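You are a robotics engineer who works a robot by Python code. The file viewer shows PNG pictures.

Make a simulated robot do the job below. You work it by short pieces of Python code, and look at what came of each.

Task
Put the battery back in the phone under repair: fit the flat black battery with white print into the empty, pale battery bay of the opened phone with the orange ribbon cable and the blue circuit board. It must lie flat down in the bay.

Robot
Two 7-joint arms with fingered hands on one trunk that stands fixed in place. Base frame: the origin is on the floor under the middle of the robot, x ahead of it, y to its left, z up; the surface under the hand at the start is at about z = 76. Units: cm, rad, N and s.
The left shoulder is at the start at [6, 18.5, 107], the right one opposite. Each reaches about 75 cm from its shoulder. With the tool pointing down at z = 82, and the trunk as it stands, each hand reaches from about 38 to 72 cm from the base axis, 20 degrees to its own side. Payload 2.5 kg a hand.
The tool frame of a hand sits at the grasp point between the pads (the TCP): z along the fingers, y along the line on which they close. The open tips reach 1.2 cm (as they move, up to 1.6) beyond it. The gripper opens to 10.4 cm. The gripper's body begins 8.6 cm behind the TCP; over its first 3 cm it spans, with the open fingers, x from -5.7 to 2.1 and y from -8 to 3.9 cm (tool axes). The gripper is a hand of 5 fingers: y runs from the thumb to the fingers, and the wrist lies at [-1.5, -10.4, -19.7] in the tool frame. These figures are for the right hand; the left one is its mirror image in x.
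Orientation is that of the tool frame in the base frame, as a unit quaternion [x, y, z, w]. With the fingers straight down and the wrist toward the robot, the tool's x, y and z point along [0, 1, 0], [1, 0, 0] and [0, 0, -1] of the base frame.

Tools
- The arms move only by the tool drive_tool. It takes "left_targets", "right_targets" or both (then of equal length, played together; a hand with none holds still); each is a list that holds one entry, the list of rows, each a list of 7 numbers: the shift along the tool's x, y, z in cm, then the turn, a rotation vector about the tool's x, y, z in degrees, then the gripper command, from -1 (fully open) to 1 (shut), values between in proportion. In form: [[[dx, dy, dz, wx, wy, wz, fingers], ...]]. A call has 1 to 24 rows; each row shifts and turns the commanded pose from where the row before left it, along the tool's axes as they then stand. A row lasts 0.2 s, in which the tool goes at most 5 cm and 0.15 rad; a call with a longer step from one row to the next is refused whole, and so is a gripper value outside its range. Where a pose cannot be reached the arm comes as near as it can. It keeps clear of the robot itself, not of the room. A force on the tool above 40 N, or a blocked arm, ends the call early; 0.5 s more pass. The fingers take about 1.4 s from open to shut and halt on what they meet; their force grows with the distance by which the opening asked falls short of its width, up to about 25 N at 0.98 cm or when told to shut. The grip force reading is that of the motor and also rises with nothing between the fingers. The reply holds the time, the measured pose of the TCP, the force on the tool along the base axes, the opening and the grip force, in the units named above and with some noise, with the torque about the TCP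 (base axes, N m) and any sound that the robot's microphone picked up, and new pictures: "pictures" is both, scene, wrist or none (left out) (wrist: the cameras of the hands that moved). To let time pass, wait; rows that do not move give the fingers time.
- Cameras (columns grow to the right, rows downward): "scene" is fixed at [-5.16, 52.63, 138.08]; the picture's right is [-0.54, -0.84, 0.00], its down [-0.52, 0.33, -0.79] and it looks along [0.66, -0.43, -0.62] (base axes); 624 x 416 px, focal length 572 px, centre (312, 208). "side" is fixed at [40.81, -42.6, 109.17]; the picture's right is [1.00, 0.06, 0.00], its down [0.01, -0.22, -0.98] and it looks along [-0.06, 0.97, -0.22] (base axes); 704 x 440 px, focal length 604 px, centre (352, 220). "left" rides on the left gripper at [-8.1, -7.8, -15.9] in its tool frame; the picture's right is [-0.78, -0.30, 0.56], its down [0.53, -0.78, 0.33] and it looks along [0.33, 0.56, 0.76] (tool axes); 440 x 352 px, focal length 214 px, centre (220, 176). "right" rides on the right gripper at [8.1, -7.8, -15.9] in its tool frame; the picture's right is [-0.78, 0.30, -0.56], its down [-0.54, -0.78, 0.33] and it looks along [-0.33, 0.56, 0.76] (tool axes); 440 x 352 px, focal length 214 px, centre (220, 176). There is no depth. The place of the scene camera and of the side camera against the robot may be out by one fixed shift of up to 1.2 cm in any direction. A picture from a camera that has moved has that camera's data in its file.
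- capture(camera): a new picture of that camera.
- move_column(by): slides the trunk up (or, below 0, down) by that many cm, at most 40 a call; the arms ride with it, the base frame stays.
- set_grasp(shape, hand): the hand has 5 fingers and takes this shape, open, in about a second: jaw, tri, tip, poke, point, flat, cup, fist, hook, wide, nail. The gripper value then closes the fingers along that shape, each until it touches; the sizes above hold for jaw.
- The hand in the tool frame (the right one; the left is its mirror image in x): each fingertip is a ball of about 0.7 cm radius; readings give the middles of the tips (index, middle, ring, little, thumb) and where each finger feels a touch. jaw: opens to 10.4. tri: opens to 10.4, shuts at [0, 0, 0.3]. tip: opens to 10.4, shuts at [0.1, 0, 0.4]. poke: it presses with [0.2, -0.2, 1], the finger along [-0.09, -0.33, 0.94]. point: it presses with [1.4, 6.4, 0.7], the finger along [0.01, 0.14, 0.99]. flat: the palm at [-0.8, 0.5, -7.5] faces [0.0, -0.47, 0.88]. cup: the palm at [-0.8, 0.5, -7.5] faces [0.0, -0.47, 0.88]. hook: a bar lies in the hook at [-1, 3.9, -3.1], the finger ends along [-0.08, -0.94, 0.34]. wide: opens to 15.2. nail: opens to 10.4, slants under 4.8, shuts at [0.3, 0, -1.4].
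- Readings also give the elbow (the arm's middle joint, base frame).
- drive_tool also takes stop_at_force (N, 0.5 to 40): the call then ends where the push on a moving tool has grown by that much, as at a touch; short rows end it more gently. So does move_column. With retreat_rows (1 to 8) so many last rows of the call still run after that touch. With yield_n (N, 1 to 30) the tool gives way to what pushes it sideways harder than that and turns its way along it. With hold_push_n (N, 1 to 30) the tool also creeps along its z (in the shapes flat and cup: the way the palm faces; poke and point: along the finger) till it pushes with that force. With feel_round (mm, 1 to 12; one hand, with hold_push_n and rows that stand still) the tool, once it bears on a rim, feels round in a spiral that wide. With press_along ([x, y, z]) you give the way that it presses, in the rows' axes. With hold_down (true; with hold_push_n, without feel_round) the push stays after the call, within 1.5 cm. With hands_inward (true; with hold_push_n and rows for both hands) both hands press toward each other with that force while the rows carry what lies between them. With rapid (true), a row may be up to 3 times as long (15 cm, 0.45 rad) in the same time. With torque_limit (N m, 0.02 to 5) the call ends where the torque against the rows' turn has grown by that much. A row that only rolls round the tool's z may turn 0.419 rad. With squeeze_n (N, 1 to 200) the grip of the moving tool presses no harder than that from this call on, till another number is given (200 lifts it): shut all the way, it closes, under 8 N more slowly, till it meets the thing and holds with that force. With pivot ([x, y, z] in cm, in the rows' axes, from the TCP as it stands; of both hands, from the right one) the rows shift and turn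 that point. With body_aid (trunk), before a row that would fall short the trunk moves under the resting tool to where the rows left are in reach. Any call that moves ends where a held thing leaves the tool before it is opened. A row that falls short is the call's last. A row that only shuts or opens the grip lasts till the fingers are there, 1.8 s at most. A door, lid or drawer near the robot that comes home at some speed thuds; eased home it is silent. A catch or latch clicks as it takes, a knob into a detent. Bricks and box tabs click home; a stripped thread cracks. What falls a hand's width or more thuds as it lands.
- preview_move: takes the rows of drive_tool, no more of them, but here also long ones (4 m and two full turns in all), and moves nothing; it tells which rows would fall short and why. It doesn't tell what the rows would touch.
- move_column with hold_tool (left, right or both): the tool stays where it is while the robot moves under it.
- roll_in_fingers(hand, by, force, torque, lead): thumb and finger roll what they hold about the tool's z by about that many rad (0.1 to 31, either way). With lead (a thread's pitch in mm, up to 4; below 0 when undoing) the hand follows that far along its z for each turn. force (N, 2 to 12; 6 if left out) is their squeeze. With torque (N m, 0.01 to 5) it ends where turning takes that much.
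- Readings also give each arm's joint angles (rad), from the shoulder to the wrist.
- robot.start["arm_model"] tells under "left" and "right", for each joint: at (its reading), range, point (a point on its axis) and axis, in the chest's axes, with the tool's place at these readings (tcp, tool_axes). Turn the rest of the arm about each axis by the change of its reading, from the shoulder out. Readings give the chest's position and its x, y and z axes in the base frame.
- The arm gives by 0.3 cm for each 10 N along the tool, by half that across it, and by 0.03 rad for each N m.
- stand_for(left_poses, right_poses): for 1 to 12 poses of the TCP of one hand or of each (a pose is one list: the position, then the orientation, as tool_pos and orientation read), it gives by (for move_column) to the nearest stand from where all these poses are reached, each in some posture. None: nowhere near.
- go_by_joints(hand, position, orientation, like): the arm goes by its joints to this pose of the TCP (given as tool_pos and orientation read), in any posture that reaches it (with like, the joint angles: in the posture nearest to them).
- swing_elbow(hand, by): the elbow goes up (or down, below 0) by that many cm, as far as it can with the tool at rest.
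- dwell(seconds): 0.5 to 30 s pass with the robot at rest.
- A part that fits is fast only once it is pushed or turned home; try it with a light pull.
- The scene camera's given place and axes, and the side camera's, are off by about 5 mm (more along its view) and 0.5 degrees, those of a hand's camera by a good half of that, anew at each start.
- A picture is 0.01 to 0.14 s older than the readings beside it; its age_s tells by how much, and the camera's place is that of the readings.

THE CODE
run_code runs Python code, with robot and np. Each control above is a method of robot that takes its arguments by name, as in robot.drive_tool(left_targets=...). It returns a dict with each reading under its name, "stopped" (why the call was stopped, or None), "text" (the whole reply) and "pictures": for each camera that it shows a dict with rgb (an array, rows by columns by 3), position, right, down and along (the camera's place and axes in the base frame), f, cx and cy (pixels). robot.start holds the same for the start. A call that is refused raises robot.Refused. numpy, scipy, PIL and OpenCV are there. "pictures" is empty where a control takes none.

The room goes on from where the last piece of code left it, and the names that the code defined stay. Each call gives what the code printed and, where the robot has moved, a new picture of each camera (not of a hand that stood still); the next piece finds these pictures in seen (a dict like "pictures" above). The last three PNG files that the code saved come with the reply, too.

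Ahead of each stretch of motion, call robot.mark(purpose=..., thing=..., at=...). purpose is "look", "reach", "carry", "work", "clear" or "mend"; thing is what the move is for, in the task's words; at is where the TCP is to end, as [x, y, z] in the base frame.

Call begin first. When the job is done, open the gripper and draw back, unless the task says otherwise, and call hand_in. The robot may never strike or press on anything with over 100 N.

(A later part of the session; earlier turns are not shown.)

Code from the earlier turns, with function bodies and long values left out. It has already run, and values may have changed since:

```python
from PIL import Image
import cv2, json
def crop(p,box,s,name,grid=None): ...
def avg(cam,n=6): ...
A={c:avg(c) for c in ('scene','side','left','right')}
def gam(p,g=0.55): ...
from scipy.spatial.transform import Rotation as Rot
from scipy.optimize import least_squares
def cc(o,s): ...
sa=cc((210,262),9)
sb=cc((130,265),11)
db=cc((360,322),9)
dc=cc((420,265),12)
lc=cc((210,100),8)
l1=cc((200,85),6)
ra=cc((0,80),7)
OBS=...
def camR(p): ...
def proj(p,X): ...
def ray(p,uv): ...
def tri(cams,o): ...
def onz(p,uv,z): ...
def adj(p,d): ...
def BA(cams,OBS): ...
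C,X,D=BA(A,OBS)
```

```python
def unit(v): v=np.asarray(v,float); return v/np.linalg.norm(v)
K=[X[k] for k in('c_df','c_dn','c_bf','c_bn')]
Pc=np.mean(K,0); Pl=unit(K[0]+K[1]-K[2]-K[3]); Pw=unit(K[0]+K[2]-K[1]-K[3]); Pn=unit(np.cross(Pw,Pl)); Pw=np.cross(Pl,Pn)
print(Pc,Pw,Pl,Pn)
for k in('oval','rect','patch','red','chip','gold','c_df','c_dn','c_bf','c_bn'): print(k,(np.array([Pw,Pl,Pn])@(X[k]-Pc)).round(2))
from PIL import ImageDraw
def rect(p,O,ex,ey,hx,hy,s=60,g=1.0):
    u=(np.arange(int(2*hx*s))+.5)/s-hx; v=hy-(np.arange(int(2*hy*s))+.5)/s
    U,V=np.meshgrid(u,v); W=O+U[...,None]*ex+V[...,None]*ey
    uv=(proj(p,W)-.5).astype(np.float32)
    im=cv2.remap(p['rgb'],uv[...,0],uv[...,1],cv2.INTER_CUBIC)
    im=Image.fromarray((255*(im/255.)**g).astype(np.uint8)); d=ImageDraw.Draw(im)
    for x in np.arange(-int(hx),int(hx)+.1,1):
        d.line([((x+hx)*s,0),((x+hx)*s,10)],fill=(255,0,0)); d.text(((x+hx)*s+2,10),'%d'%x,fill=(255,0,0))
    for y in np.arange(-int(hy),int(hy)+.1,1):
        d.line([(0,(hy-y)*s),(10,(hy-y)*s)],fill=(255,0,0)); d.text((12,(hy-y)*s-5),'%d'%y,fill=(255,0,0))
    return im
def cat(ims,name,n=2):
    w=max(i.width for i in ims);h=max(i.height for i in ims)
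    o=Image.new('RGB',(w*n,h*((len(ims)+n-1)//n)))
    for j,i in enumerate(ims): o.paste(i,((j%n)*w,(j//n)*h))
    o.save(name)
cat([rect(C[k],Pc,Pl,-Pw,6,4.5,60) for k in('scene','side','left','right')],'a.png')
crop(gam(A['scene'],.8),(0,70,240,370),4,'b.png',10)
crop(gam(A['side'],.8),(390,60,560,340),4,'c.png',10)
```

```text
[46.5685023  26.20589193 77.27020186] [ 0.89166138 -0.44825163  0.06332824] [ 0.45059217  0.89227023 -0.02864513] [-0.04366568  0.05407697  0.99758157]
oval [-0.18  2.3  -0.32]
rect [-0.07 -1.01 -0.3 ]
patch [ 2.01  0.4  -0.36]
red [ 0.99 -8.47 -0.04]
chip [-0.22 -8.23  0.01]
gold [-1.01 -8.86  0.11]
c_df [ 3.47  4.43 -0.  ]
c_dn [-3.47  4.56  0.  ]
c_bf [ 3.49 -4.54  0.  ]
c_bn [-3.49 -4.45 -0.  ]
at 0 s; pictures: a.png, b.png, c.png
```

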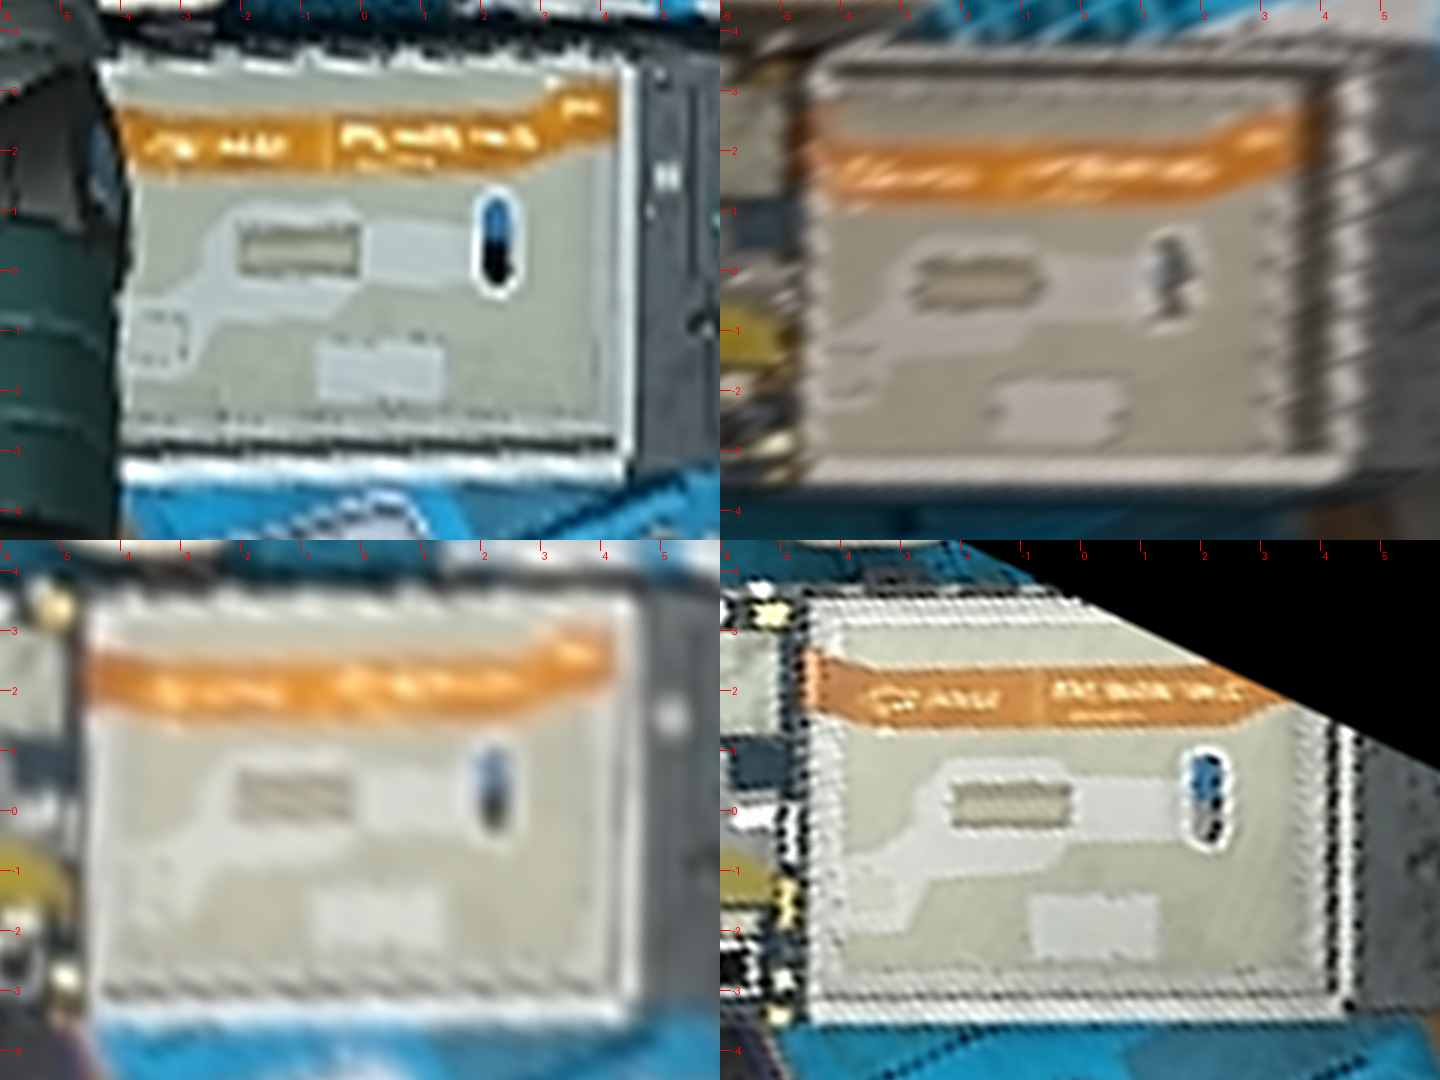

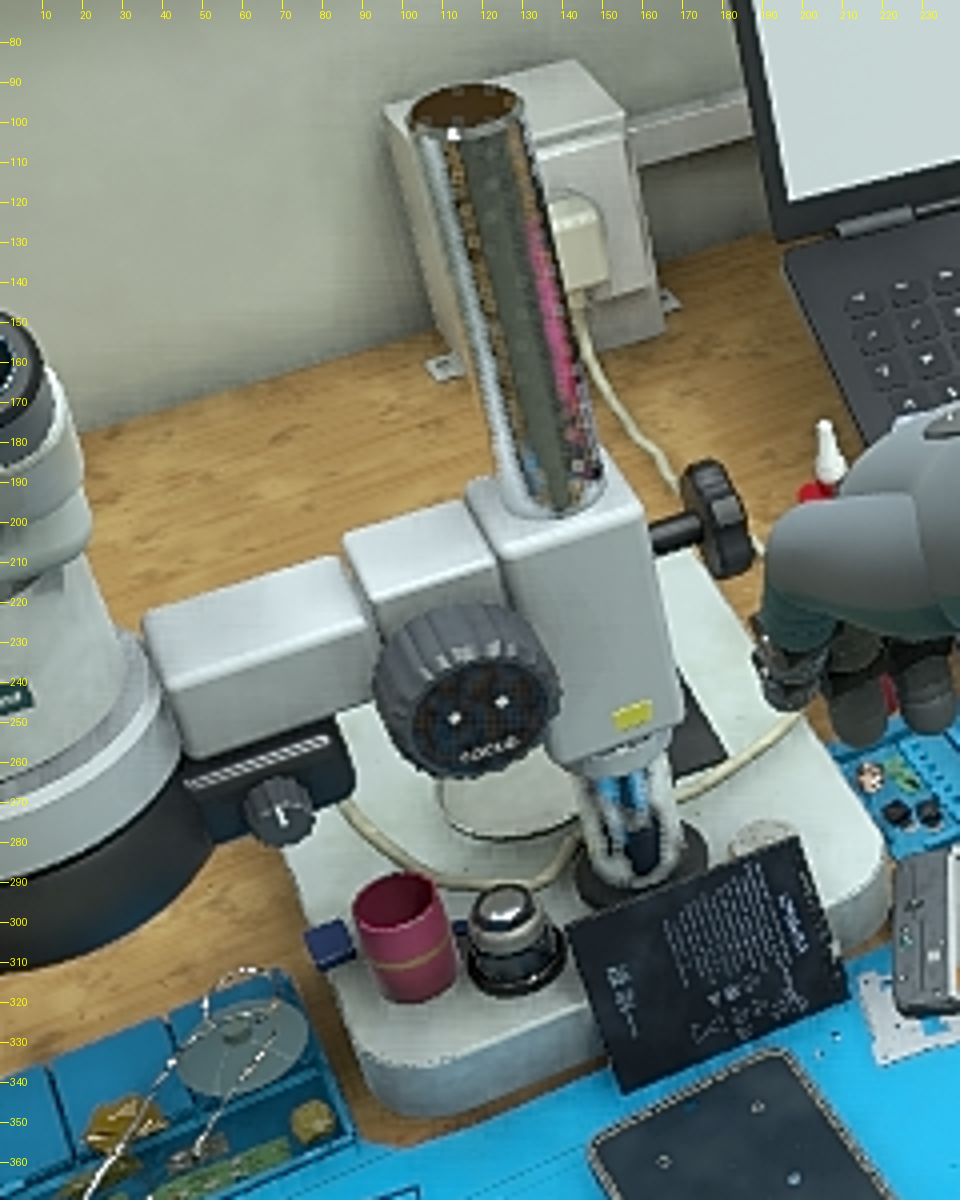

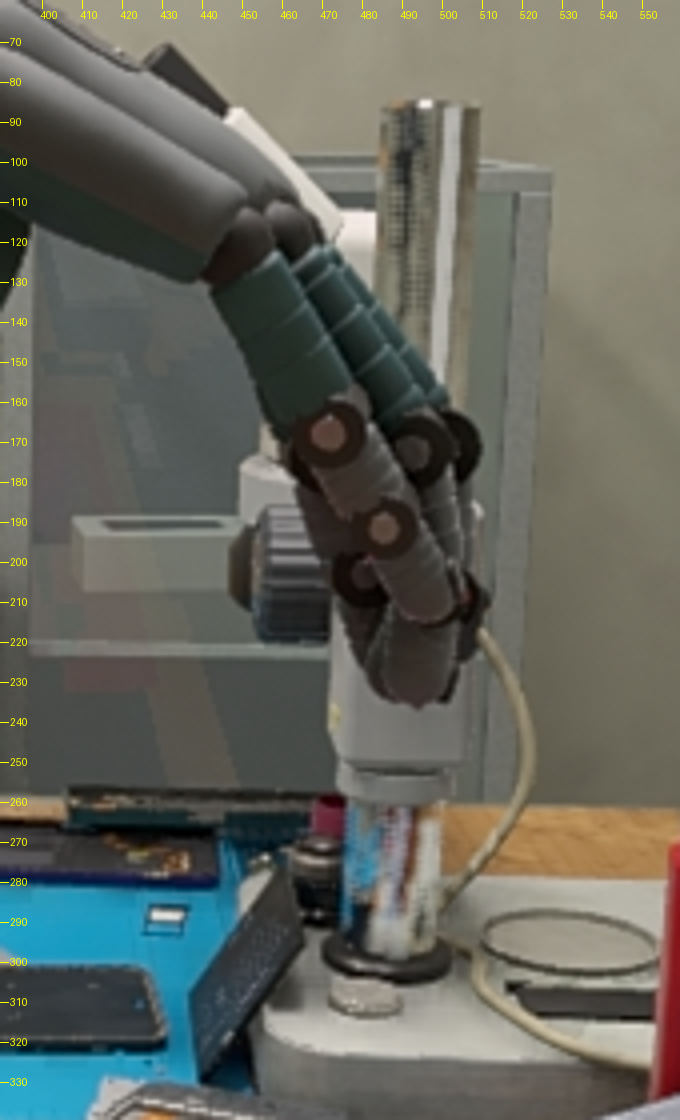

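```python
s2=cc((0,70),4); d2=cc((390,60),4)
def T(**o):
    x=tri(C,o); return x.round(2),{k:(proj(C[k],x)-uv).round(1).tolist() for k,uv in o.items()}
print('coltop',T(scene=s2(466,108),side=d2(430,104)))
print('knob face',T(scene=s2(478,714),side=d2(238,568)))
print('label',T(scene=s2(632,715),side=d2(335,716),left=l1(72,250)))
print('lens top',T(scene=s2(506,900),side=dc(600,78)))
print('coin',T(scene=sb(680,180),side=dc(735,480),left=lc(272,258)))
print('colbase',T(scene=s2(640,865),side=d2(388,950)))
for n,uv in dict(e1=s2(400,1072),e2=s2(585,1010),e3=s2(835,905),lensb=s2(515,960),cap=s2(412,980)).items():
    print(n,[onz(C['scene'],uv,z).round(2) for z in (78.5,79)])
for n,uv in dict(f1=s2(410,1116),f2=s2(605,1055),f3=s2(850,945)).items(): print(n,onz(C['scene'],uv,76.1).round(2))
print('side base edge', [ (lambda c,d:(c+d*(y-c[1])/d[1]).round(2))(*ray(C['side'],dc(432,620))) for y in (34,35)])
crop(gam(A['left'],.7),(0,0,440,352),3,'a.png',20)
crop(gam(A['scene'],.7),(0,0,624,416),2,'b.png',20)
crop(gam(A['side'],.7),(0,0,704,440),2,'c.png',20)
```

```text
coltop (array([ 54.67,  39.19, 108.97]), {'scene': [0.3, 1.2], 'side': [0.5, -0.9]})
knob face (array([49.59, 43.84, 92.63]), {'scene': [1.0, 2.0], 'side': [1.2, -1.4]})
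label (array([52.49, 38.72, 88.29]), {'scene': [0.8, -0.3], 'side': [0.5, -0.0], 'left': [-0.3, 0.5]})
lens top (array([52.95, 44.03, 82.05]), {'scene': [0.6, 1.0], 'side': [0.8, -0.7]})
coin (array([53.2 , 34.88, 79.95]), {'scene': [0.3, -1.8], 'side': [-0.7, 1.3], 'left': [-0.5, 0.6]})
colbase (array([54.71, 39.15, 79.68]), {'scene': [-0.0, -0.0], 'side': [-0.0, 0.0]})
e1 [array([51.23, 48.96, 78.5 ]), array([50.76, 48.99, 79.  ])]
e2 [array([50.46, 42.94, 78.5 ]), array([50.  , 43.02, 79.  ])]
e3 [array([50.28, 33.83, 78.5 ]), array([49.82, 33.98, 79.  ])]
lensb [array([53.93, 44.17, 78.5 ]), array([53.44, 44.24, 79.  ])]
cap [array([54.97, 47.42, 78.5 ]), array([54.46, 47.47, 79.  ])]
f1 [51.46 49.1  76.1 ]
f2 [50.39 42.7  76.1 ]
f3 [50.41 33.46 76.1 ]
side base edge [array([49.88, 34.  , 78.72]), array([50.  , 35.  , 78.33])]
at 0 s; pictures: a.png, b.png, c.png
```

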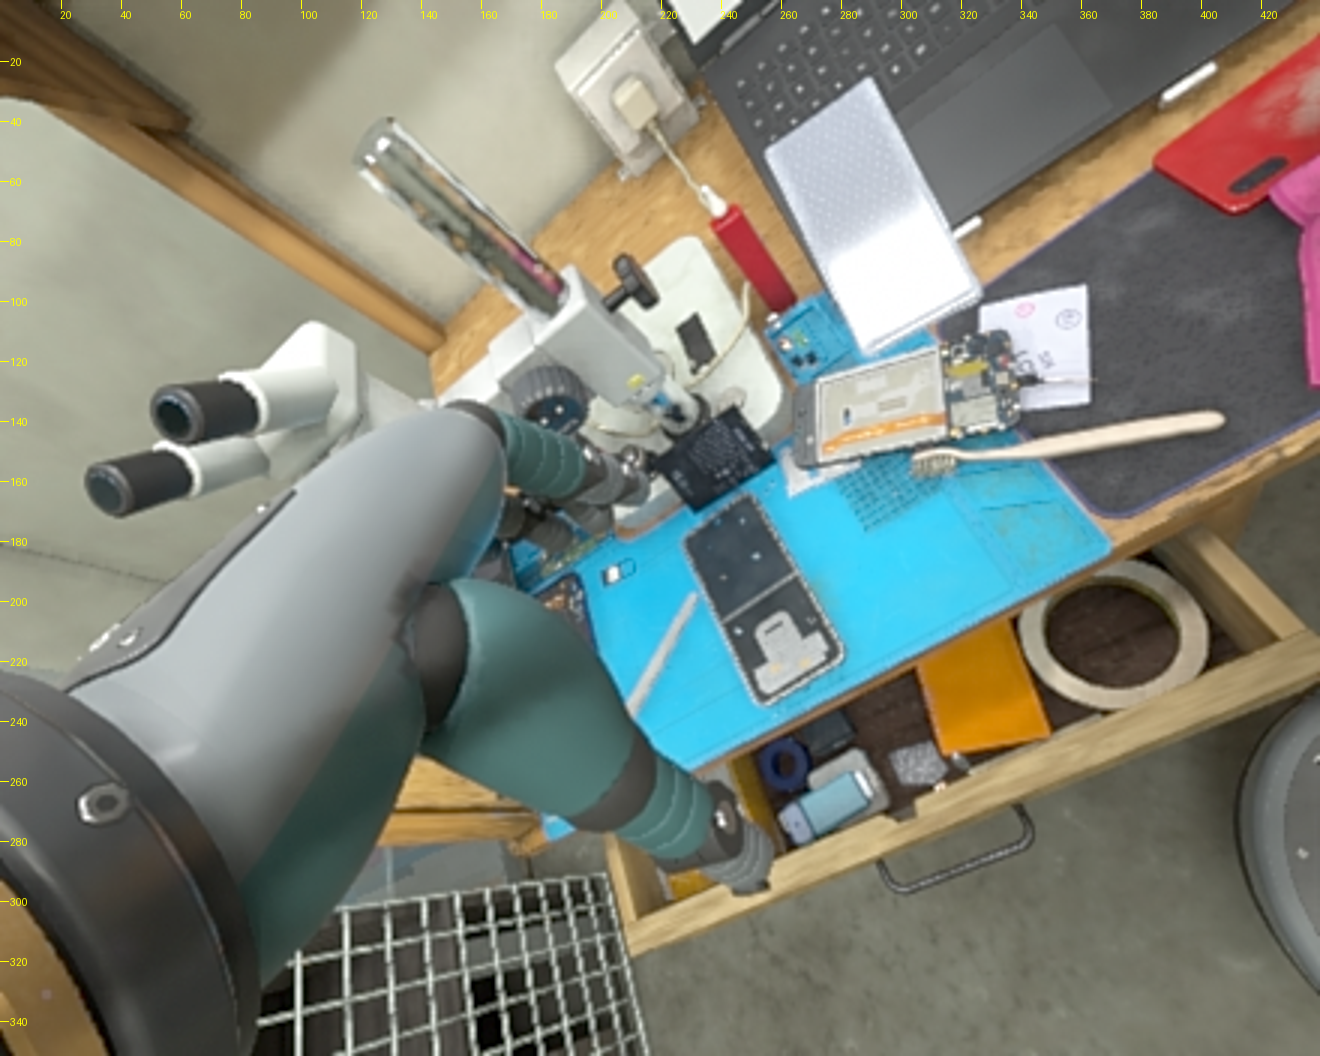

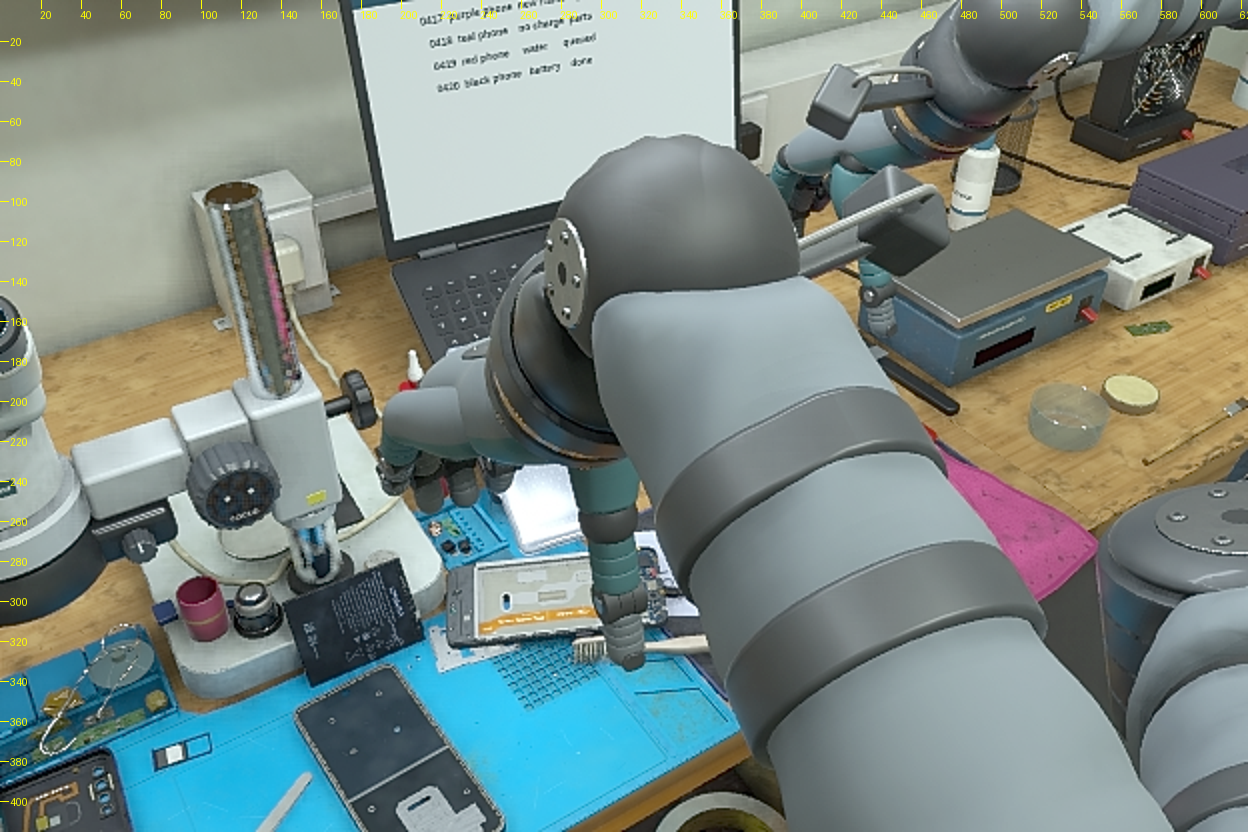

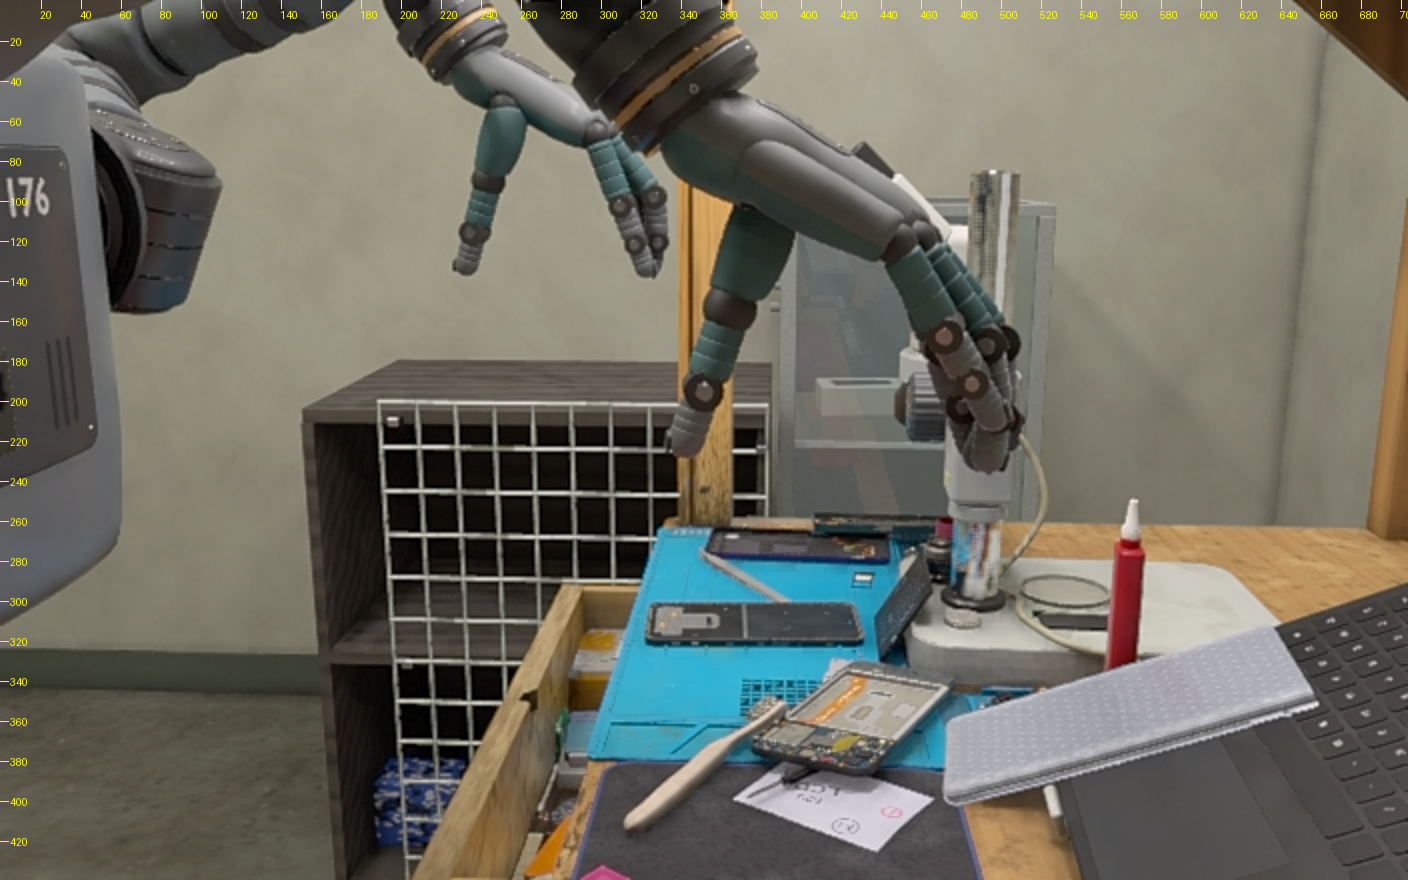

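```python
Kb=[X[k] for k in('b_tr','b_tl','b_bl','b_br')]
Bl=unit(Kb[1]+Kb[2]-Kb[0]-Kb[3]); Bl[2]=0; Bl=unit(Bl)
Bw=unit(Kb[0]+Kb[1]-Kb[2]-Kb[3]); Bn=unit(np.cross(Bw,Bl)); Bw=np.cross(Bl,Bn); Bc=np.mean(Kb,0)
print(Bc,Bw,Bl,Bn,np.degrees(np.arcsin(Bw[2])))
def boxedges(c,w,l,n,W=6.05,L=8.25,Tk=0.38):
    v={(i,j,k):c+i*W/2*w+j*L/2*l-k*Tk*n for i in(-1,1) for j in(-1,1) for k in(0,1)}
    E=[]
    for a in v:
        for b in v:
            if a<b and sum(x!=y for x,y in zip(a,b))==1: E.append((v[a],v[b],(255,0,0) if a[2]==b[2]==0 else (0,255,0)))
    return E
def over(p,ctr,half,s,E=(),balls=(),g=0.6):
    u=proj(p,ctr); dist=np.linalg.norm(np.array(p['position'])-ctr); h=int(half*p['f']/dist)
    box=(int(u[0])-h,int(u[1])-h,int(u[0])+h,int(u[1])+h); sc=s/(2*h)
    im=Image.fromarray(gam(p,g)['rgb']).crop(box).resize((s,s),Image.BICUBIC); d=ImageDraw.Draw(im)
    f=lambda x:tuple((proj(p,x)-box[:2])*sc)
    for a,b,col in E: d.line([f(a),f(b)],fill=col)
    for c,r in balls:
        q=np.array(f(c)); rr=r*p['f']/((c-np.array(p['position']))@np.array(p['along']))*sc
        d.ellipse([*(q-rr),*(q+rr)],outline=(255,255,0))
    d.text((2,2),'%s x%.3f'%(box,sc),fill=(255,255,0))
    return im
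E=boxedges(Bc,Bw,Bl,Bn)
E+=[(np.array([50.1,33,78.8]),np.array([50.1,48,78.8]),(0,255,255))]
balls=[(Bc-0.1*Bn+4.85*Bl+2.35*Bw,.7),(Bc-0.1*Bn+4.85*Bl+0.68*Bw,.7),(Bc-0.1*Bn-4.85*Bl+1.8*Bw,.7)]
cat([over(C[k],Bc,7.5,700,E,balls) for k in('scene','side','left')],'a.png')
# arm model
AM=robot.start['arm_model']['left']
def fk(q,chest):
    R=np.eye(3);t=np.zeros(3);pts=[]
    for i in range(7):
        p=np.array(AM['point'][i]);a=np.array(AM['axis'][i]); pts.append(R@p+t+chest)
        Ri=Rot.from_rotvec(unit(a)*(q[i]-AM['at'][i])).as_matrix(); t=t+R@(p-Ri@p); R=R@Ri
    return R@np.array(AM['tcp'])+t+chest,R@np.array(AM['tool_axes']).T,np.array(pts)
st=dict(robot.start)
def pose(r): return np.array(r['left_tool_pos']),Rot.from_quat(r['left_orientation']).as_matrix()
def rows_to(p0,R0,wps,g):
    rows=[];p,R=p0,R0
    for i,(p1,R1) in enumerate(wps):
        gg=g[i] if np.ndim(g) else g
        rows.append([*(R.T@(p1-p)),*np.degrees(Rot.from_matrix(R.T@R1).as_rotvec()),gg]); p,R=p1,R1
    return [[float(x) for x in r] for r in rows]
Rg=np.array([-Bw,Bl,-Bn]).T
pg=Bc+1.8*Bw+0.3*Bn
Rp=np.array([-Pw,Pl,-Pn]).T@Rot.from_rotvec([0,-np.radians(7),0]).as_matrix()
pp=Pc+1.8*Pw+1.0*Pn
print(np.linalg.det(Rg),Rp.round(2))
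p0,R0=pose(st)
r=robot.preview_move(left_targets=[rows_to(p0,R0,[(pg+6*Bn,Rg),(pg,Rg),(pg+3*Bn+[0,0,2],Rg),(pp+[0,0,4],Rp),(pp,Rp)],-1)])
print(r['text'])
print(robot.stand_for(left_poses=[[*pg,*Rot.from_matrix(Rg).as_quat()],[*pp,*Rot.from_matrix(Rp).as_quat()]])['text'])
```

```text
[49.60081666 38.66869879 79.02676382] [ 0.52330544 -0.01255039  0.85205276] [0.02397601 0.99971253 0.        ] [-0.85180782  0.02042883  0.52345591] 58.4356458210624
0.9999999999999998 [[-0.88  0.45  0.15]
 [ 0.44  0.89 -0.11]
 [-0.18 -0.03 -0.98]]
left hand would fall short: row 1 (row 1: joint 7 at its end (1 is at the shoulder); short by 2.2 cm and 0.14 rad; another posture of the arm reaches the last pose; with body_aid the robot looks for a place from which the rows are in reach)
left fingertips at the last pose, as now bent (base frame): [[51.2, 30.2, 78.3], [49.8, 31.1, 77.9], [48.2, 31.9, 77.9], [46.5, 32.5, 79.5], [45.4, 20.1, 78.6]]
by: 0.0
at 0 s; pictures: scene, side, a.png
```

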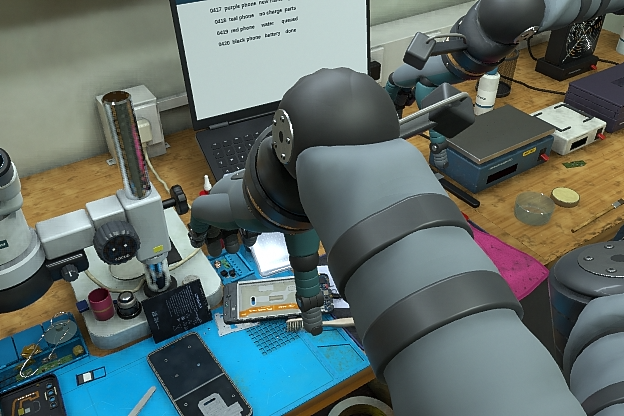

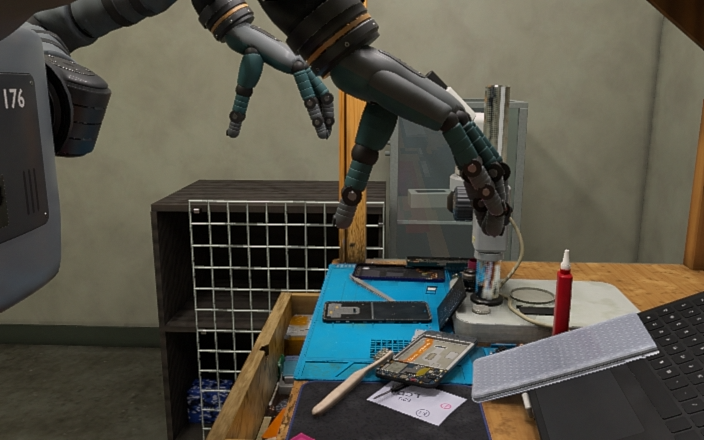

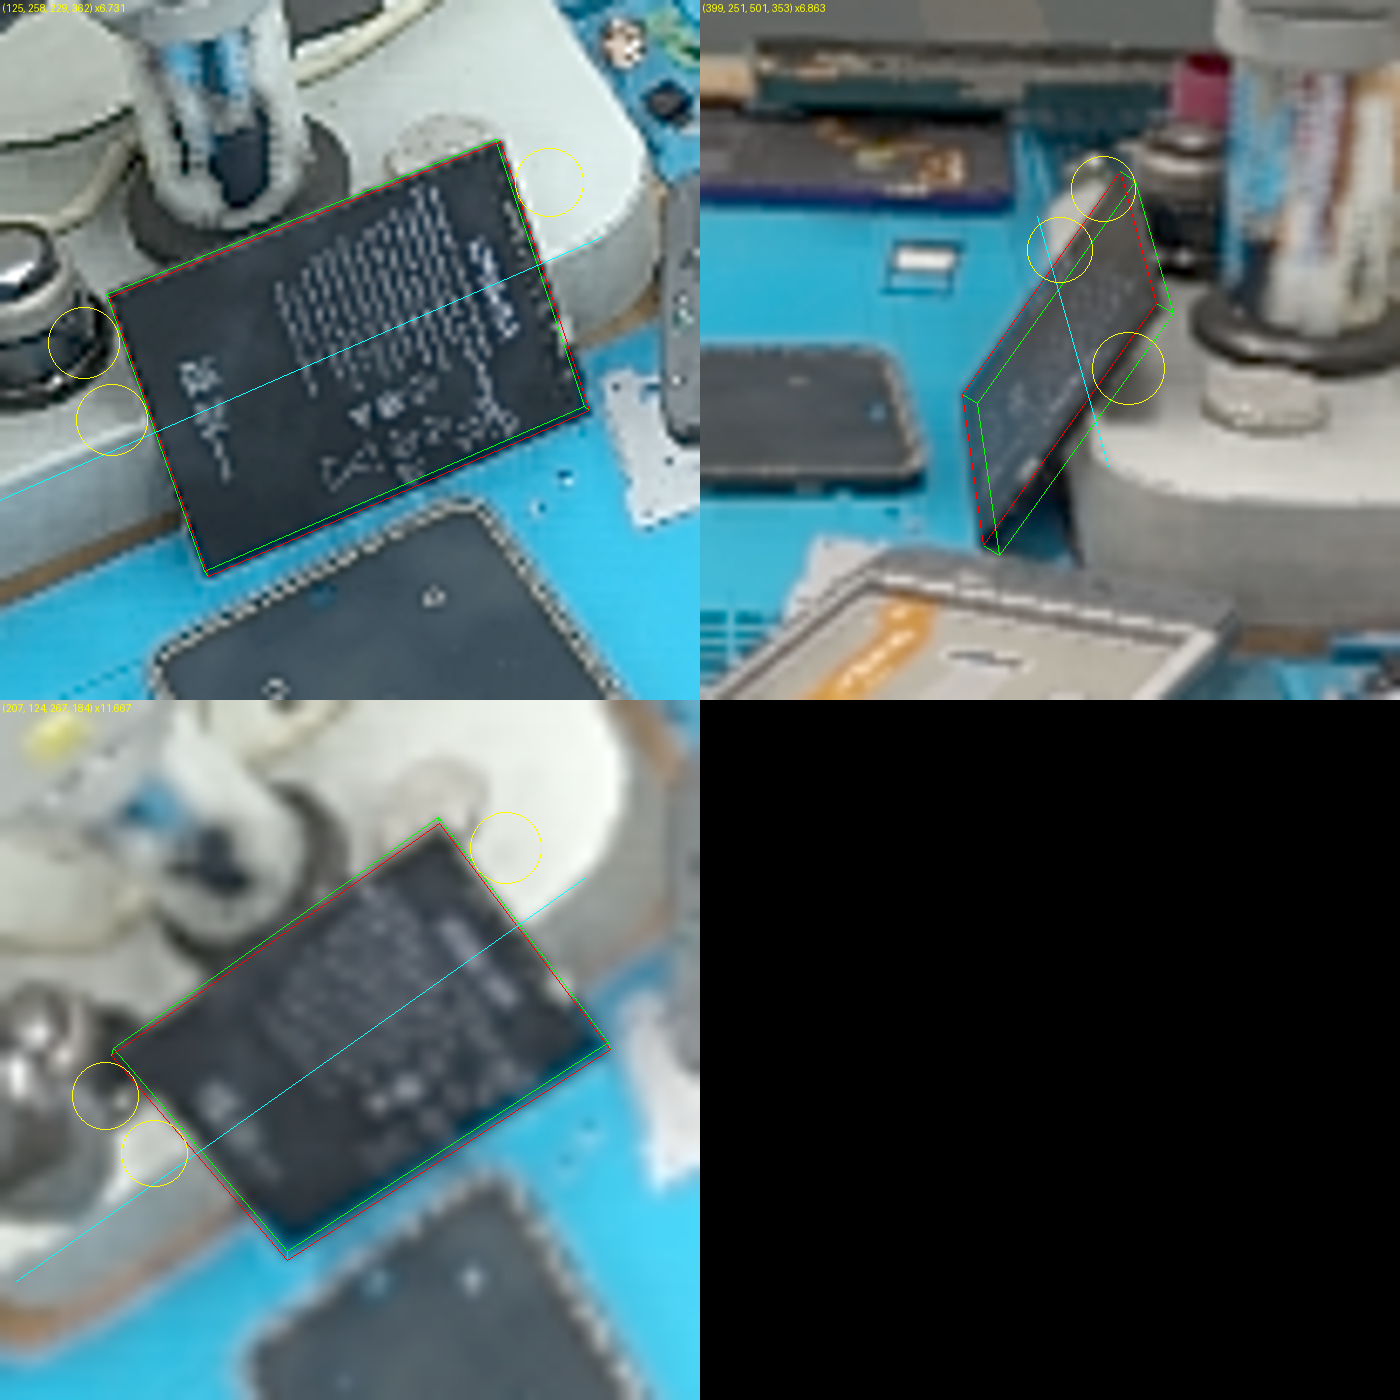

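```python
chest=np.array(st['chest position']); lo,hi=np.array(AM['range']).T
q0=np.array(st['left_joint angles'])
print(fk(q0,chest)[0],fk(q0,chest)[2].round(1))
def ik(p,R,qi,ch=chest,el=None,wq=0.0):
    def f(q):
        pp_,RR,pts=fk(q,ch)
        r=[*(pp_-p),*(30*Rot.from_matrix(RR@R.T).as_rotvec())]
        if el is not None: r+=list(0.02*(pts[3]-el))
        r+=list(wq*(q-qi))
        return r
    s=least_squares(f,np.clip(qi,lo+1e-3,hi-1e-3),bounds=(lo,hi))
    return s.x,np.linalg.norm(s.fun[:6])
rng=np.random.default_rng(0)
for nm,p,R in [('pre',pg+6*Bn,Rg),('grasp',pg,Rg),('place',pp,Rp)]:
    S=[]
    for i in range(40):
        q,e=ik(p,R,rng.uniform(lo,hi))
        if e<0.05: S.append(q)
    S.sort(key=lambda q:(q[5]>0,fk(q,chest)[2][3][2]))
    print(nm,'wrist',fk(S[0],chest)[2][5].round(1))
    for q in S: print('  ',q.round(2),fk(q,chest)[2][3].round(0))
```

```text
[ 26.04939206  35.29438802 103.5764472 ] [[  6.   12.5 107.2]
 [  6.   18.6 107.2]
 [  1.2  24.8 109.2]
 [ -8.4  40.1 115. ]
 [ -0.7  40.2 118.4]
 [ 15.5  36.7 123.3]
 [ 18.9  36.7 118.9]]
pre wrist [27.3 28.8 92.9]
   [ 0.01 -0.06  0.48  2.19 -0.26 -1.04  1.39] [ 8. 18. 80.]
   [ 0.03 -0.1   0.51  2.19 -0.25 -1.03  1.34] [ 9. 17. 80.]
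   [ 0.05 -0.13  0.53  2.19 -0.25 -1.02  1.29] [ 9. 16. 80.]
   [-0.21  0.92 -0.06  2.19 -0.2  -1.31  2.51] [ 4. 40. 91.]
   [-0.04  1.25 -0.41  2.19 -0.11 -1.37  2.87] [ 7. 44. 98.]
   [ 0.19  1.35 -0.71  2.19 -0.08 -1.38  3.  ] [  9.  45. 101.]
   [ 0.2   1.35 -0.71  2.19 -0.08 -1.38  3.  ] [  9.  45. 101.]
   [ 0.2   1.35 -0.71  2.19 -0.08 -1.38  3.  ] [  9.  45. 101.]
   [ 0.2   1.36 -0.72  2.19 -0.08 -1.38  3.  ] [  9.  45. 101.]
   [ 0.2   1.36 -0.72  2.19 -0.08 -1.38  3.  ] [  9.  45. 101.]
   [ 0.2   1.36 -0.72  2.19 -0.08 -1.38  3.  ] [  9.  45. 101.]
   [ 1.62  1.38 -2.27  2.19 -0.01 -1.39 -3.  ] [ 13.  45. 106.]
   [ 1.63  1.38 -2.27  2.19 -0.   -1.39 -3.  ] [ 13.  45. 106.]
   [-1.08  1.94  0.33  2.19  0.06 -1.39 -2.78] [ 16.  44. 110.]
   [ 1.76 -0.34  2.43  2.19  0.25 -1.03 -0.99] [ 32.  11. 111.]
   [ 1.77 -0.32  2.44  2.19  0.25 -1.03 -1.01] [ 32.  11. 111.]
   [-0.11  0.21  0.31  2.19  2.86  1.13 -1.41] [ 5. 25. 81.]
   [-0.11  0.21  0.31  2.19  2.86  1.13 -1.41] [ 5. 25. 81.]
   [-0.11  0.21  0.31  2.19  2.86  1.13 -1.41] [ 5. 25. 81.]
   [-0.11  0.21  0.31  2.19  2.86  1.13 -1.41] [ 5. 25. 81.]
grasp wrist [32.4 28.6 89.8]
   [ 0.11 -0.03  0.41  1.93 -0.38 -0.92  1.52] [11. 19. 81.]
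   [ 0.14 -0.09  0.46  1.93 -0.37 -0.89  1.43] [11. 17. 81.]
   [ 0.21 -0.22  0.59  1.93 -0.34 -0.83  1.23] [13. 14. 82.]
   [ 0.    0.36  0.12  1.93 -0.36 -1.07  1.99] [ 8. 28. 82.]
   [-0.    0.4   0.1   1.93 -0.36 -1.09  2.03] [ 8. 29. 82.]
   [-0.01  0.44  0.06  1.93 -0.35 -1.1   2.08] [ 8. 30. 83.]
   [-0.01  0.45  0.06  1.93 -0.35 -1.1   2.09] [ 8. 30. 83.]
   [ 0.34 -0.37  0.77  1.93 -0.29 -0.77  0.97] [16. 10. 83.]
   [ 0.34 -0.37  0.77  1.93 -0.29 -0.77  0.96] [16. 10. 83.]
   [-0.01  0.52  0.01  1.93 -0.34 -1.13  2.16] [ 8. 32. 84.]
   [-0.01  0.52  0.    1.93 -0.33 -1.13  2.17] [ 8. 32. 84.]
   [ 0.11  0.95 -0.41  1.93 -0.21 -1.26  2.64] [10. 40. 91.]
   [ 0.57  1.2  -1.07  1.93 -0.09 -1.31  3.  ] [13. 43. 98.]
   [ 0.58  1.2  -1.08  1.93 -0.09 -1.31  3.  ] [13. 43. 98.]
   [ 0.58  1.2  -1.08  1.93 -0.09 -1.31  3.  ] [13. 43. 98.]
   [ 1.35  1.2  -2.01  1.93  0.02 -1.32 -2.98] [ 17.  43. 104.]
   [ 1.37  1.2  -2.04  1.93  0.02 -1.32 -2.98] [ 17.  43. 104.]
   [ 1.53  1.16 -2.24  1.93  0.05 -1.32 -2.9 ] [ 18.  43. 106.]
   [ 1.6  -0.4   2.33  1.93  0.32 -0.81 -0.92] [ 31.   9. 107.]
   [ 1.6  -0.4   2.33  1.93  0.33 -0.81 -0.92] [ 31.   9. 107.]
   [ 0.13 -0.07  0.45  1.93  2.77  0.9  -1.69] [11. 18. 81.]
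   [ 0.27 -0.3   0.67  1.93  2.82  0.8  -2.03] [15. 12. 82.]
   [ 0.34 -0.37  0.77  1.93  2.85  0.77 -2.18] [16. 10. 83.]
   [ 0.01  0.72 -0.16  1.93  2.86  1.2  -0.75] [ 8. 36. 87.]
   [ 0.02  0.74 -0.18  1.93  2.86  1.2  -0.73] [ 8. 37. 87.]
   [ 0.02  0.74 -0.18  1.93  2.86  1.2  -0.73] [ 8. 37. 87.]
   [ 0.02  0.75 -0.18  1.93  2.86  1.2  -0.73] [ 8. 37. 87.]
   [ 0.02  0.75 -0.18  1.93  2.86  1.2  -0.73] [ 8. 37. 87.]
   [ 1.6  -0.4   2.33  1.93 -2.82  0.81  2.21] [ 31.   9. 107.]
place wrist [39.1 18.9 97.8]
   [ 0.4  -0.13  0.12  1.87 -0.59 -1.71  0.82] [18. 15. 83.]
   [ 0.43 -0.29  0.25  1.87 -0.72 -1.61  0.68] [19. 11. 84.]
   [ 0.46  0.39 -0.32  1.87 -0.07 -1.89  1.36] [19. 28. 85.]
   [ 0.47 -0.39  0.35  1.87 -0.8  -1.53  0.6 ] [19.  9. 85.]
   [ 0.62  0.67 -0.65  1.87  0.26 -1.86  1.7 ] [20. 34. 90.]
   [ 0.63  0.67 -0.66  1.87  0.26 -1.86  1.7 ] [20. 34. 90.]
   [ 0.81  0.8  -0.94  1.87  0.45 -1.79  1.9 ] [21. 37. 94.]
   [ 1.55  0.88 -1.9   1.87  0.84 -1.47  2.31] [ 25.  38. 106.]
   [ 1.66  0.85 -2.05  1.87  0.89 -1.41  2.36] [ 25.  38. 108.]
   [-1.15  2.5   0.61  1.87  1.07 -1.13  2.56] [ 27.  34. 115.]
   [-1.13  2.54  0.56  1.87  1.09 -1.09  2.58] [ 27.  33. 116.]
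   [ 0.39  0.08 -0.05  1.87  2.74  1.81 -2.13] [18. 21. 83.]
   [ 0.42 -0.25  0.22  1.87  2.45  1.63 -2.43] [19. 12. 84.]
   [ 0.46 -0.36  0.32  1.87  2.37  1.55 -2.52] [19. 10. 85.]
   [ 0.46 -0.37  0.33  1.87  2.36  1.54 -2.53] [19.  9. 85.]
   [ 0.74  0.76 -0.83  1.87 -2.76  1.82 -1.31] [21. 36. 93.]
   [ 0.8   0.8  -0.92  1.87 -2.7   1.8  -1.26] [21. 37. 94.]
   [ 0.98  0.87 -1.17  1.87 -2.57  1.72 -1.12] [22. 38. 97.]
   [ 1.29  0.91 -1.56  1.87 -2.42  1.6  -0.96] [ 23.  39. 102.]
   [ 1.52  0.89 -1.86  1.87 -2.31  1.49 -0.85] [ 24.  38. 106.]
   [ 1.61  0.87 -1.98  1.87 -2.27  1.44 -0.81] [ 25.  38. 107.]
   [ 1.74  0.82 -2.16  1.87 -2.21  1.36 -0.74] [ 26.  37. 110.]
   [-1.11  2.56  0.53  1.87 -2.04  1.07 -0.54] [ 27.  32. 116.]
   [-1.1   2.56  0.53  1.87 -2.04  1.06 -0.54] [ 27.  32. 116.]
   [-1.1   2.56  0.53  1.87 -2.04  1.06 -0.54] [ 27.  32. 116.]
   [-1.1   2.57  0.52  1.87 -2.04  1.06 -0.54] [ 27.  32. 116.]
at 0 s; pictures: none, as the robot has not moved
```

```python
robot.mark(purpose='reach',thing='battery',at=[float(x) for x in pg])
r=robot.set_grasp(shape='tri',hand='left'); st=r
print(r['text'])
ppre=pg+5*Bn
qpre,e=ik(ppre,Rg,np.array([-0.15,0.92,-0.1,2.19,-0.2,-1.31,2.5]),el=np.array([6,39.5,90])); print(qpre.round(2),e)
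for s in np.linspace(0,1,11):
    p,R,pts=fk(q0+(qpre-q0)*s,chest)
    print(round(s,1),p.round(1),'idx',(p+R@[-.6,5.9,.3]).round(0),'lit',(p+R@[4.3,5.7,-1.9]).round(0),'th',(p+R@[0,-5.9,.3]).round(0),'cam',(p+R@[-8.1,-7.8,-15.9]).round(0),'el',pts[3].round(0))
```

```text
t: 0.9
left_tool_pos: [26.34, 35.48, 103.04]
left_orientation: [0.707, 0.707, -0.001, 0.001]
left_force: [-0.2, 0.2, 0.3]
left_moment: [-0.02, -0.01, 0.01]
left_width: 10.2
left_finger_force: 0.1
left_shape: tri
left_fingertips: [[-0.81, 5.77, 0.23], [0.82, 5.83, 0.41], [2.53, -0.81, -5.0], [3.65, -0.86, -5.53], [0.05, -5.82, 0.19]]
left_joint angles: [1.175, 2.26, -0.635, 2.257, 2.046, -1.222, 0.211]
left_elbow: [-8.48, 40.04, 114.84]
right_tool_pos: [42.93, 5.63, 98.5]
right_orientation: [0.708, 0.706, -0.001, -0.001]
right_force: [0.4, 0.8, -0.1]
right_moment: [0.01, 0.01, -0.02]
right_width: 10.36
right_finger_force: 0.2
right_shape: jaw
right_fingertips: [[0.64, 5.82, 0.27], [-1.06, 5.88, 0.37], [-2.85, 5.88, -0.03], [-4.3, 5.67, -1.9], [0.0, -5.87, 0.12]]
right_joint angles: [1.955, 0.192, -1.546, 1.777, -1.827, 1.597, -1.562]
right_elbow: [30.93, -21.68, 117.2]
trunk travel left (down, up): [-62.5, 22.5]
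chest position: [0.2, 0.27, 107.12]
chest axes: [[1.0, 0.0001, -0.0021], [-0.0001, 1.0, -0.0019], [0.0021, 0.0019, 1.0]]
[-0.17  0.9  -0.09  2.15 -0.21 -1.3   2.5 ] 0.0004528365480725944
0.0 [ 26.   35.3 103.6] idx [ 32.  35. 103.] lit [ 32.  40. 106.] th [ 20.  35. 103.] cam [ 18.  27. 119.] el [ -8.  40. 115.]
0.1 [ 29.5  36.5 101.9] idx [ 35.  37. 101.] lit [ 35.  41. 104.] th [ 24.  36. 102.] cam [ 23.  27. 118.] el [ -5.  42. 115.]
0.2 [ 33.2  37.  100. ] idx [ 39.  38. 100.] lit [ 38.  42. 102.] th [ 27.  36. 100.] cam [ 27.  26. 115.] el [ -1.  44. 115.]
0.3 [36.9 37.  98. ] idx [43. 38. 98.] lit [ 41.  43. 100.] th [31. 35. 97.] cam [ 31.  26. 113.] el [  3.  45. 113.]
0.4 [40.5 36.5 95.9] idx [46. 39. 96.] lit [43. 43. 98.] th [35. 34. 95.] cam [ 35.  26. 111.] el [  6.  45. 111.]
0.5 [43.6 35.8 93.7] idx [49. 39. 95.] lit [45. 43. 96.] th [39. 32. 92.] cam [ 38.  25. 109.] el [  8.  46. 108.]
0.6 [46.1 35.2 91.6] idx [51. 39. 93.] lit [47. 42. 93.] th [42. 31. 90.] cam [ 39.  26. 107.] el [  9.  45. 104.]
0.7 [47.7 35.  89.5] idx [52. 39. 91.] lit [47. 42. 90.] th [44. 30. 88.] cam [ 40.  26. 105.] el [ 10.  45. 100.]
0.8 [48.4 35.5 87.4] idx [51. 41. 88.] lit [47. 43. 87.] th [46. 30. 86.] cam [ 40.  28. 103.] el [ 9. 43. 97.]
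0.9 [47.9 36.8 85.3] idx [50. 42. 86.] lit [45. 43. 84.] th [47. 31. 85.] cam [ 39.  29. 101.] el [ 8. 42. 93.]
1.0 [46.  38.8 83.3] idx [47. 45. 84.] lit [42. 45. 81.] th [46. 33. 83.] cam [37. 31. 99.] el [ 5. 40. 90.]
at 1 s; pictures: scene, side
```

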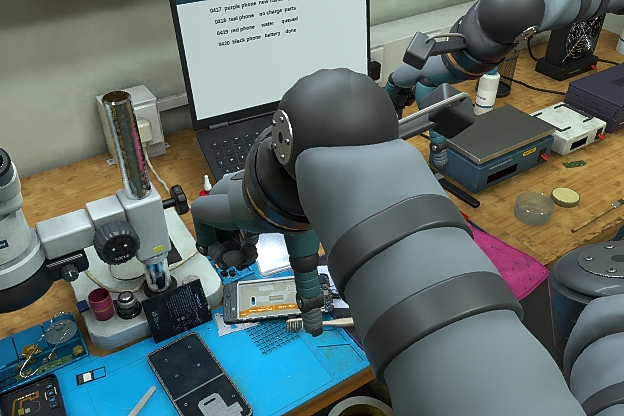

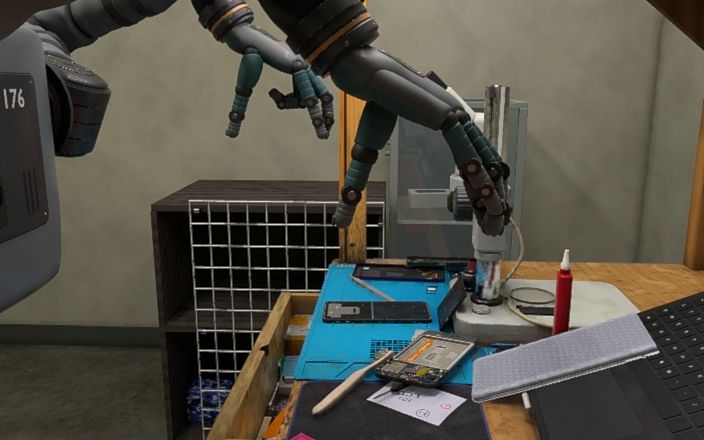

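```python
for back,el in ((9,[4,39,90]),(10,[4,38,89]),(11,[3,39,90])):
    ppre=pg+back*Bn
    qpre,e=ik(ppre,Rg,np.array([-0.15,0.92,-0.1,2.19,-0.2,-1.31,2.5]),el=np.array(el)); print(back,qpre.round(2),e)
    for s in np.linspace(0.4,1,7):
        p,R,pts=fk(q0+(qpre-q0)*s,chest)
        print(round(s,1),p.round(1),'idx',(p+R@[-.8,5.9,.3]).round(1),'mid',(p+R@[.8,5.9,.4]).round(1),'th',(p+R@[0,-5.9,.3]).round(0),'cam',(p+R@[-8.1,-7.8,-15.9]).round(0),'el',pts[3].round(0))
```

```text
9 [-0.35  0.86  0.11  2.31 -0.18 -1.33  2.42] 0.0012373064464417357
0.4 [39.7 33.9 95.4] idx [45.5 35.2 95.8] mid [45.  36.7 95.6] th [34. 32. 94.] cam [ 33.  23. 110.] el [  6.  45. 111.]
0.5 [42.5 32.7 93.3] idx [48.1 34.7 94.2] mid [47.4 36.1 93.9] th [37. 30. 92.] cam [ 36.  23. 109.] el [  8.  46. 107.]
0.6 [44.6 31.9 91.5] idx [49.7 34.7 92.7] mid [48.9 35.9 92.1] th [40. 28. 90.] cam [ 37.  23. 107.] el [  9.  45. 103.]
0.7 [45.9 31.9 89.8] idx [50.3 35.6 91.1] mid [49.4 36.7 90.3] th [42. 27. 88.] cam [ 38.  24. 106.] el [  9.  44. 100.]
0.8 [46.2 33.  88.3] idx [49.7 37.7 89.5] mid [48.7 38.4 88.4] th [44. 28. 87.] cam [ 38.  26. 104.] el [ 7. 43. 96.]
0.9 [45.2 35.4 86.8] idx [47.4 40.9 87.7] mid [46.5 41.2 86.4] th [44. 30. 86.] cam [ 36.  28. 103.] el [ 5. 41. 93.]
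1.0 [42.6 38.8 85.4] idx [43.4 44.7 86. ] mid [42.7 44.7 84.5] th [43. 33. 85.] cam [ 33.  31. 101.] el [ 2. 39. 90.]
10 [-0.39  0.8   0.18  2.35 -0.17 -1.32  2.34] 0.0018416019016532224
0.4 [39.9 32.7 95.4] idx [45.7 33.7 95.8] mid [45.3 35.2 95.7] th [34. 31. 94.] cam [ 33.  22. 110.] el [  6.  45. 110.]
0.5 [42.6 31.3 93.5] idx [48.2 32.9 94.4] mid [47.6 34.4 94. ] th [37. 29. 92.] cam [ 35.  22. 109.] el [  8.  46. 107.]
0.6 [44.6 30.4 91.8] idx [49.8 32.9 93. ] mid [49.1 34.2 92.4] th [40. 27. 90.] cam [ 37.  22. 107.] el [  9.  45. 103.]
0.7 [45.8 30.5 90.3] idx [50.4 34.  91.6] mid [49.5 35.1 90.8] th [42. 26. 89.] cam [ 37.  23. 106.] el [ 9. 44. 98.]
0.8 [45.9 32.  88.9] idx [49.5 36.6 90.1] mid [48.7 37.3 88.9] th [43. 27. 88.] cam [ 37.  25. 105.] el [ 7. 43. 95.]
0.9 [44.7 34.8 87.4] idx [47.  40.3 88.3] mid [46.2 40.6 87. ] th [43. 29. 87.] cam [ 35.  28. 103.] el [ 4. 41. 92.]
1.0 [41.8 38.9 86. ] idx [42.6 44.7 86.5] mid [41.8 44.8 85.1] th [42. 33. 86.] cam [ 32.  31. 101.] el [ 1. 38. 89.]
11 [-0.44  0.84  0.21  2.39 -0.15 -1.34  2.39] 0.0017178009377480272
0.4 [39.3 32.7 95.1] idx [45.2 33.7 95.4] mid [44.7 35.2 95.3] th [34. 31. 94.] cam [ 33.  22. 110.] el [  6.  45. 111.]
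0.5 [41.9 31.2 93.1] idx [47.5 32.9 93.9] mid [46.9 34.4 93.6] th [37. 29. 92.] cam [ 35.  22. 109.] el [  8.  46. 107.]
0.6 [43.8 30.3 91.5] idx [49.1 32.9 92.6] mid [48.3 34.1 92. ] th [39. 27. 90.] cam [ 36.  22. 107.] el [  9.  45. 103.]
0.7 [44.9 30.4 90. ] idx [49.5 34.  91.3] mid [48.7 35.  90.4] th [41. 26. 89.] cam [ 37.  23. 106.] el [ 8. 44. 99.]
0.8 [45.  31.9 88.8] idx [48.7 36.5 89.9] mid [47.8 37.2 88.8] th [42. 27. 88.] cam [ 36.  25. 105.] el [ 7. 43. 96.]
0.9 [43.8 34.8 87.5] idx [46.2 40.2 88.4] mid [45.3 40.6 87.1] th [42. 29. 87.] cam [ 35.  28. 103.] el [ 4. 41. 93.]
1.0 [40.9 38.9 86.5] idx [41.7 44.8 87. ] mid [41.  44.8 85.6] th [41. 33. 86.] cam [ 31.  31. 102.] el [ 0. 39. 90.]
at 1 s; pictures: none, as the robot has not moved
```

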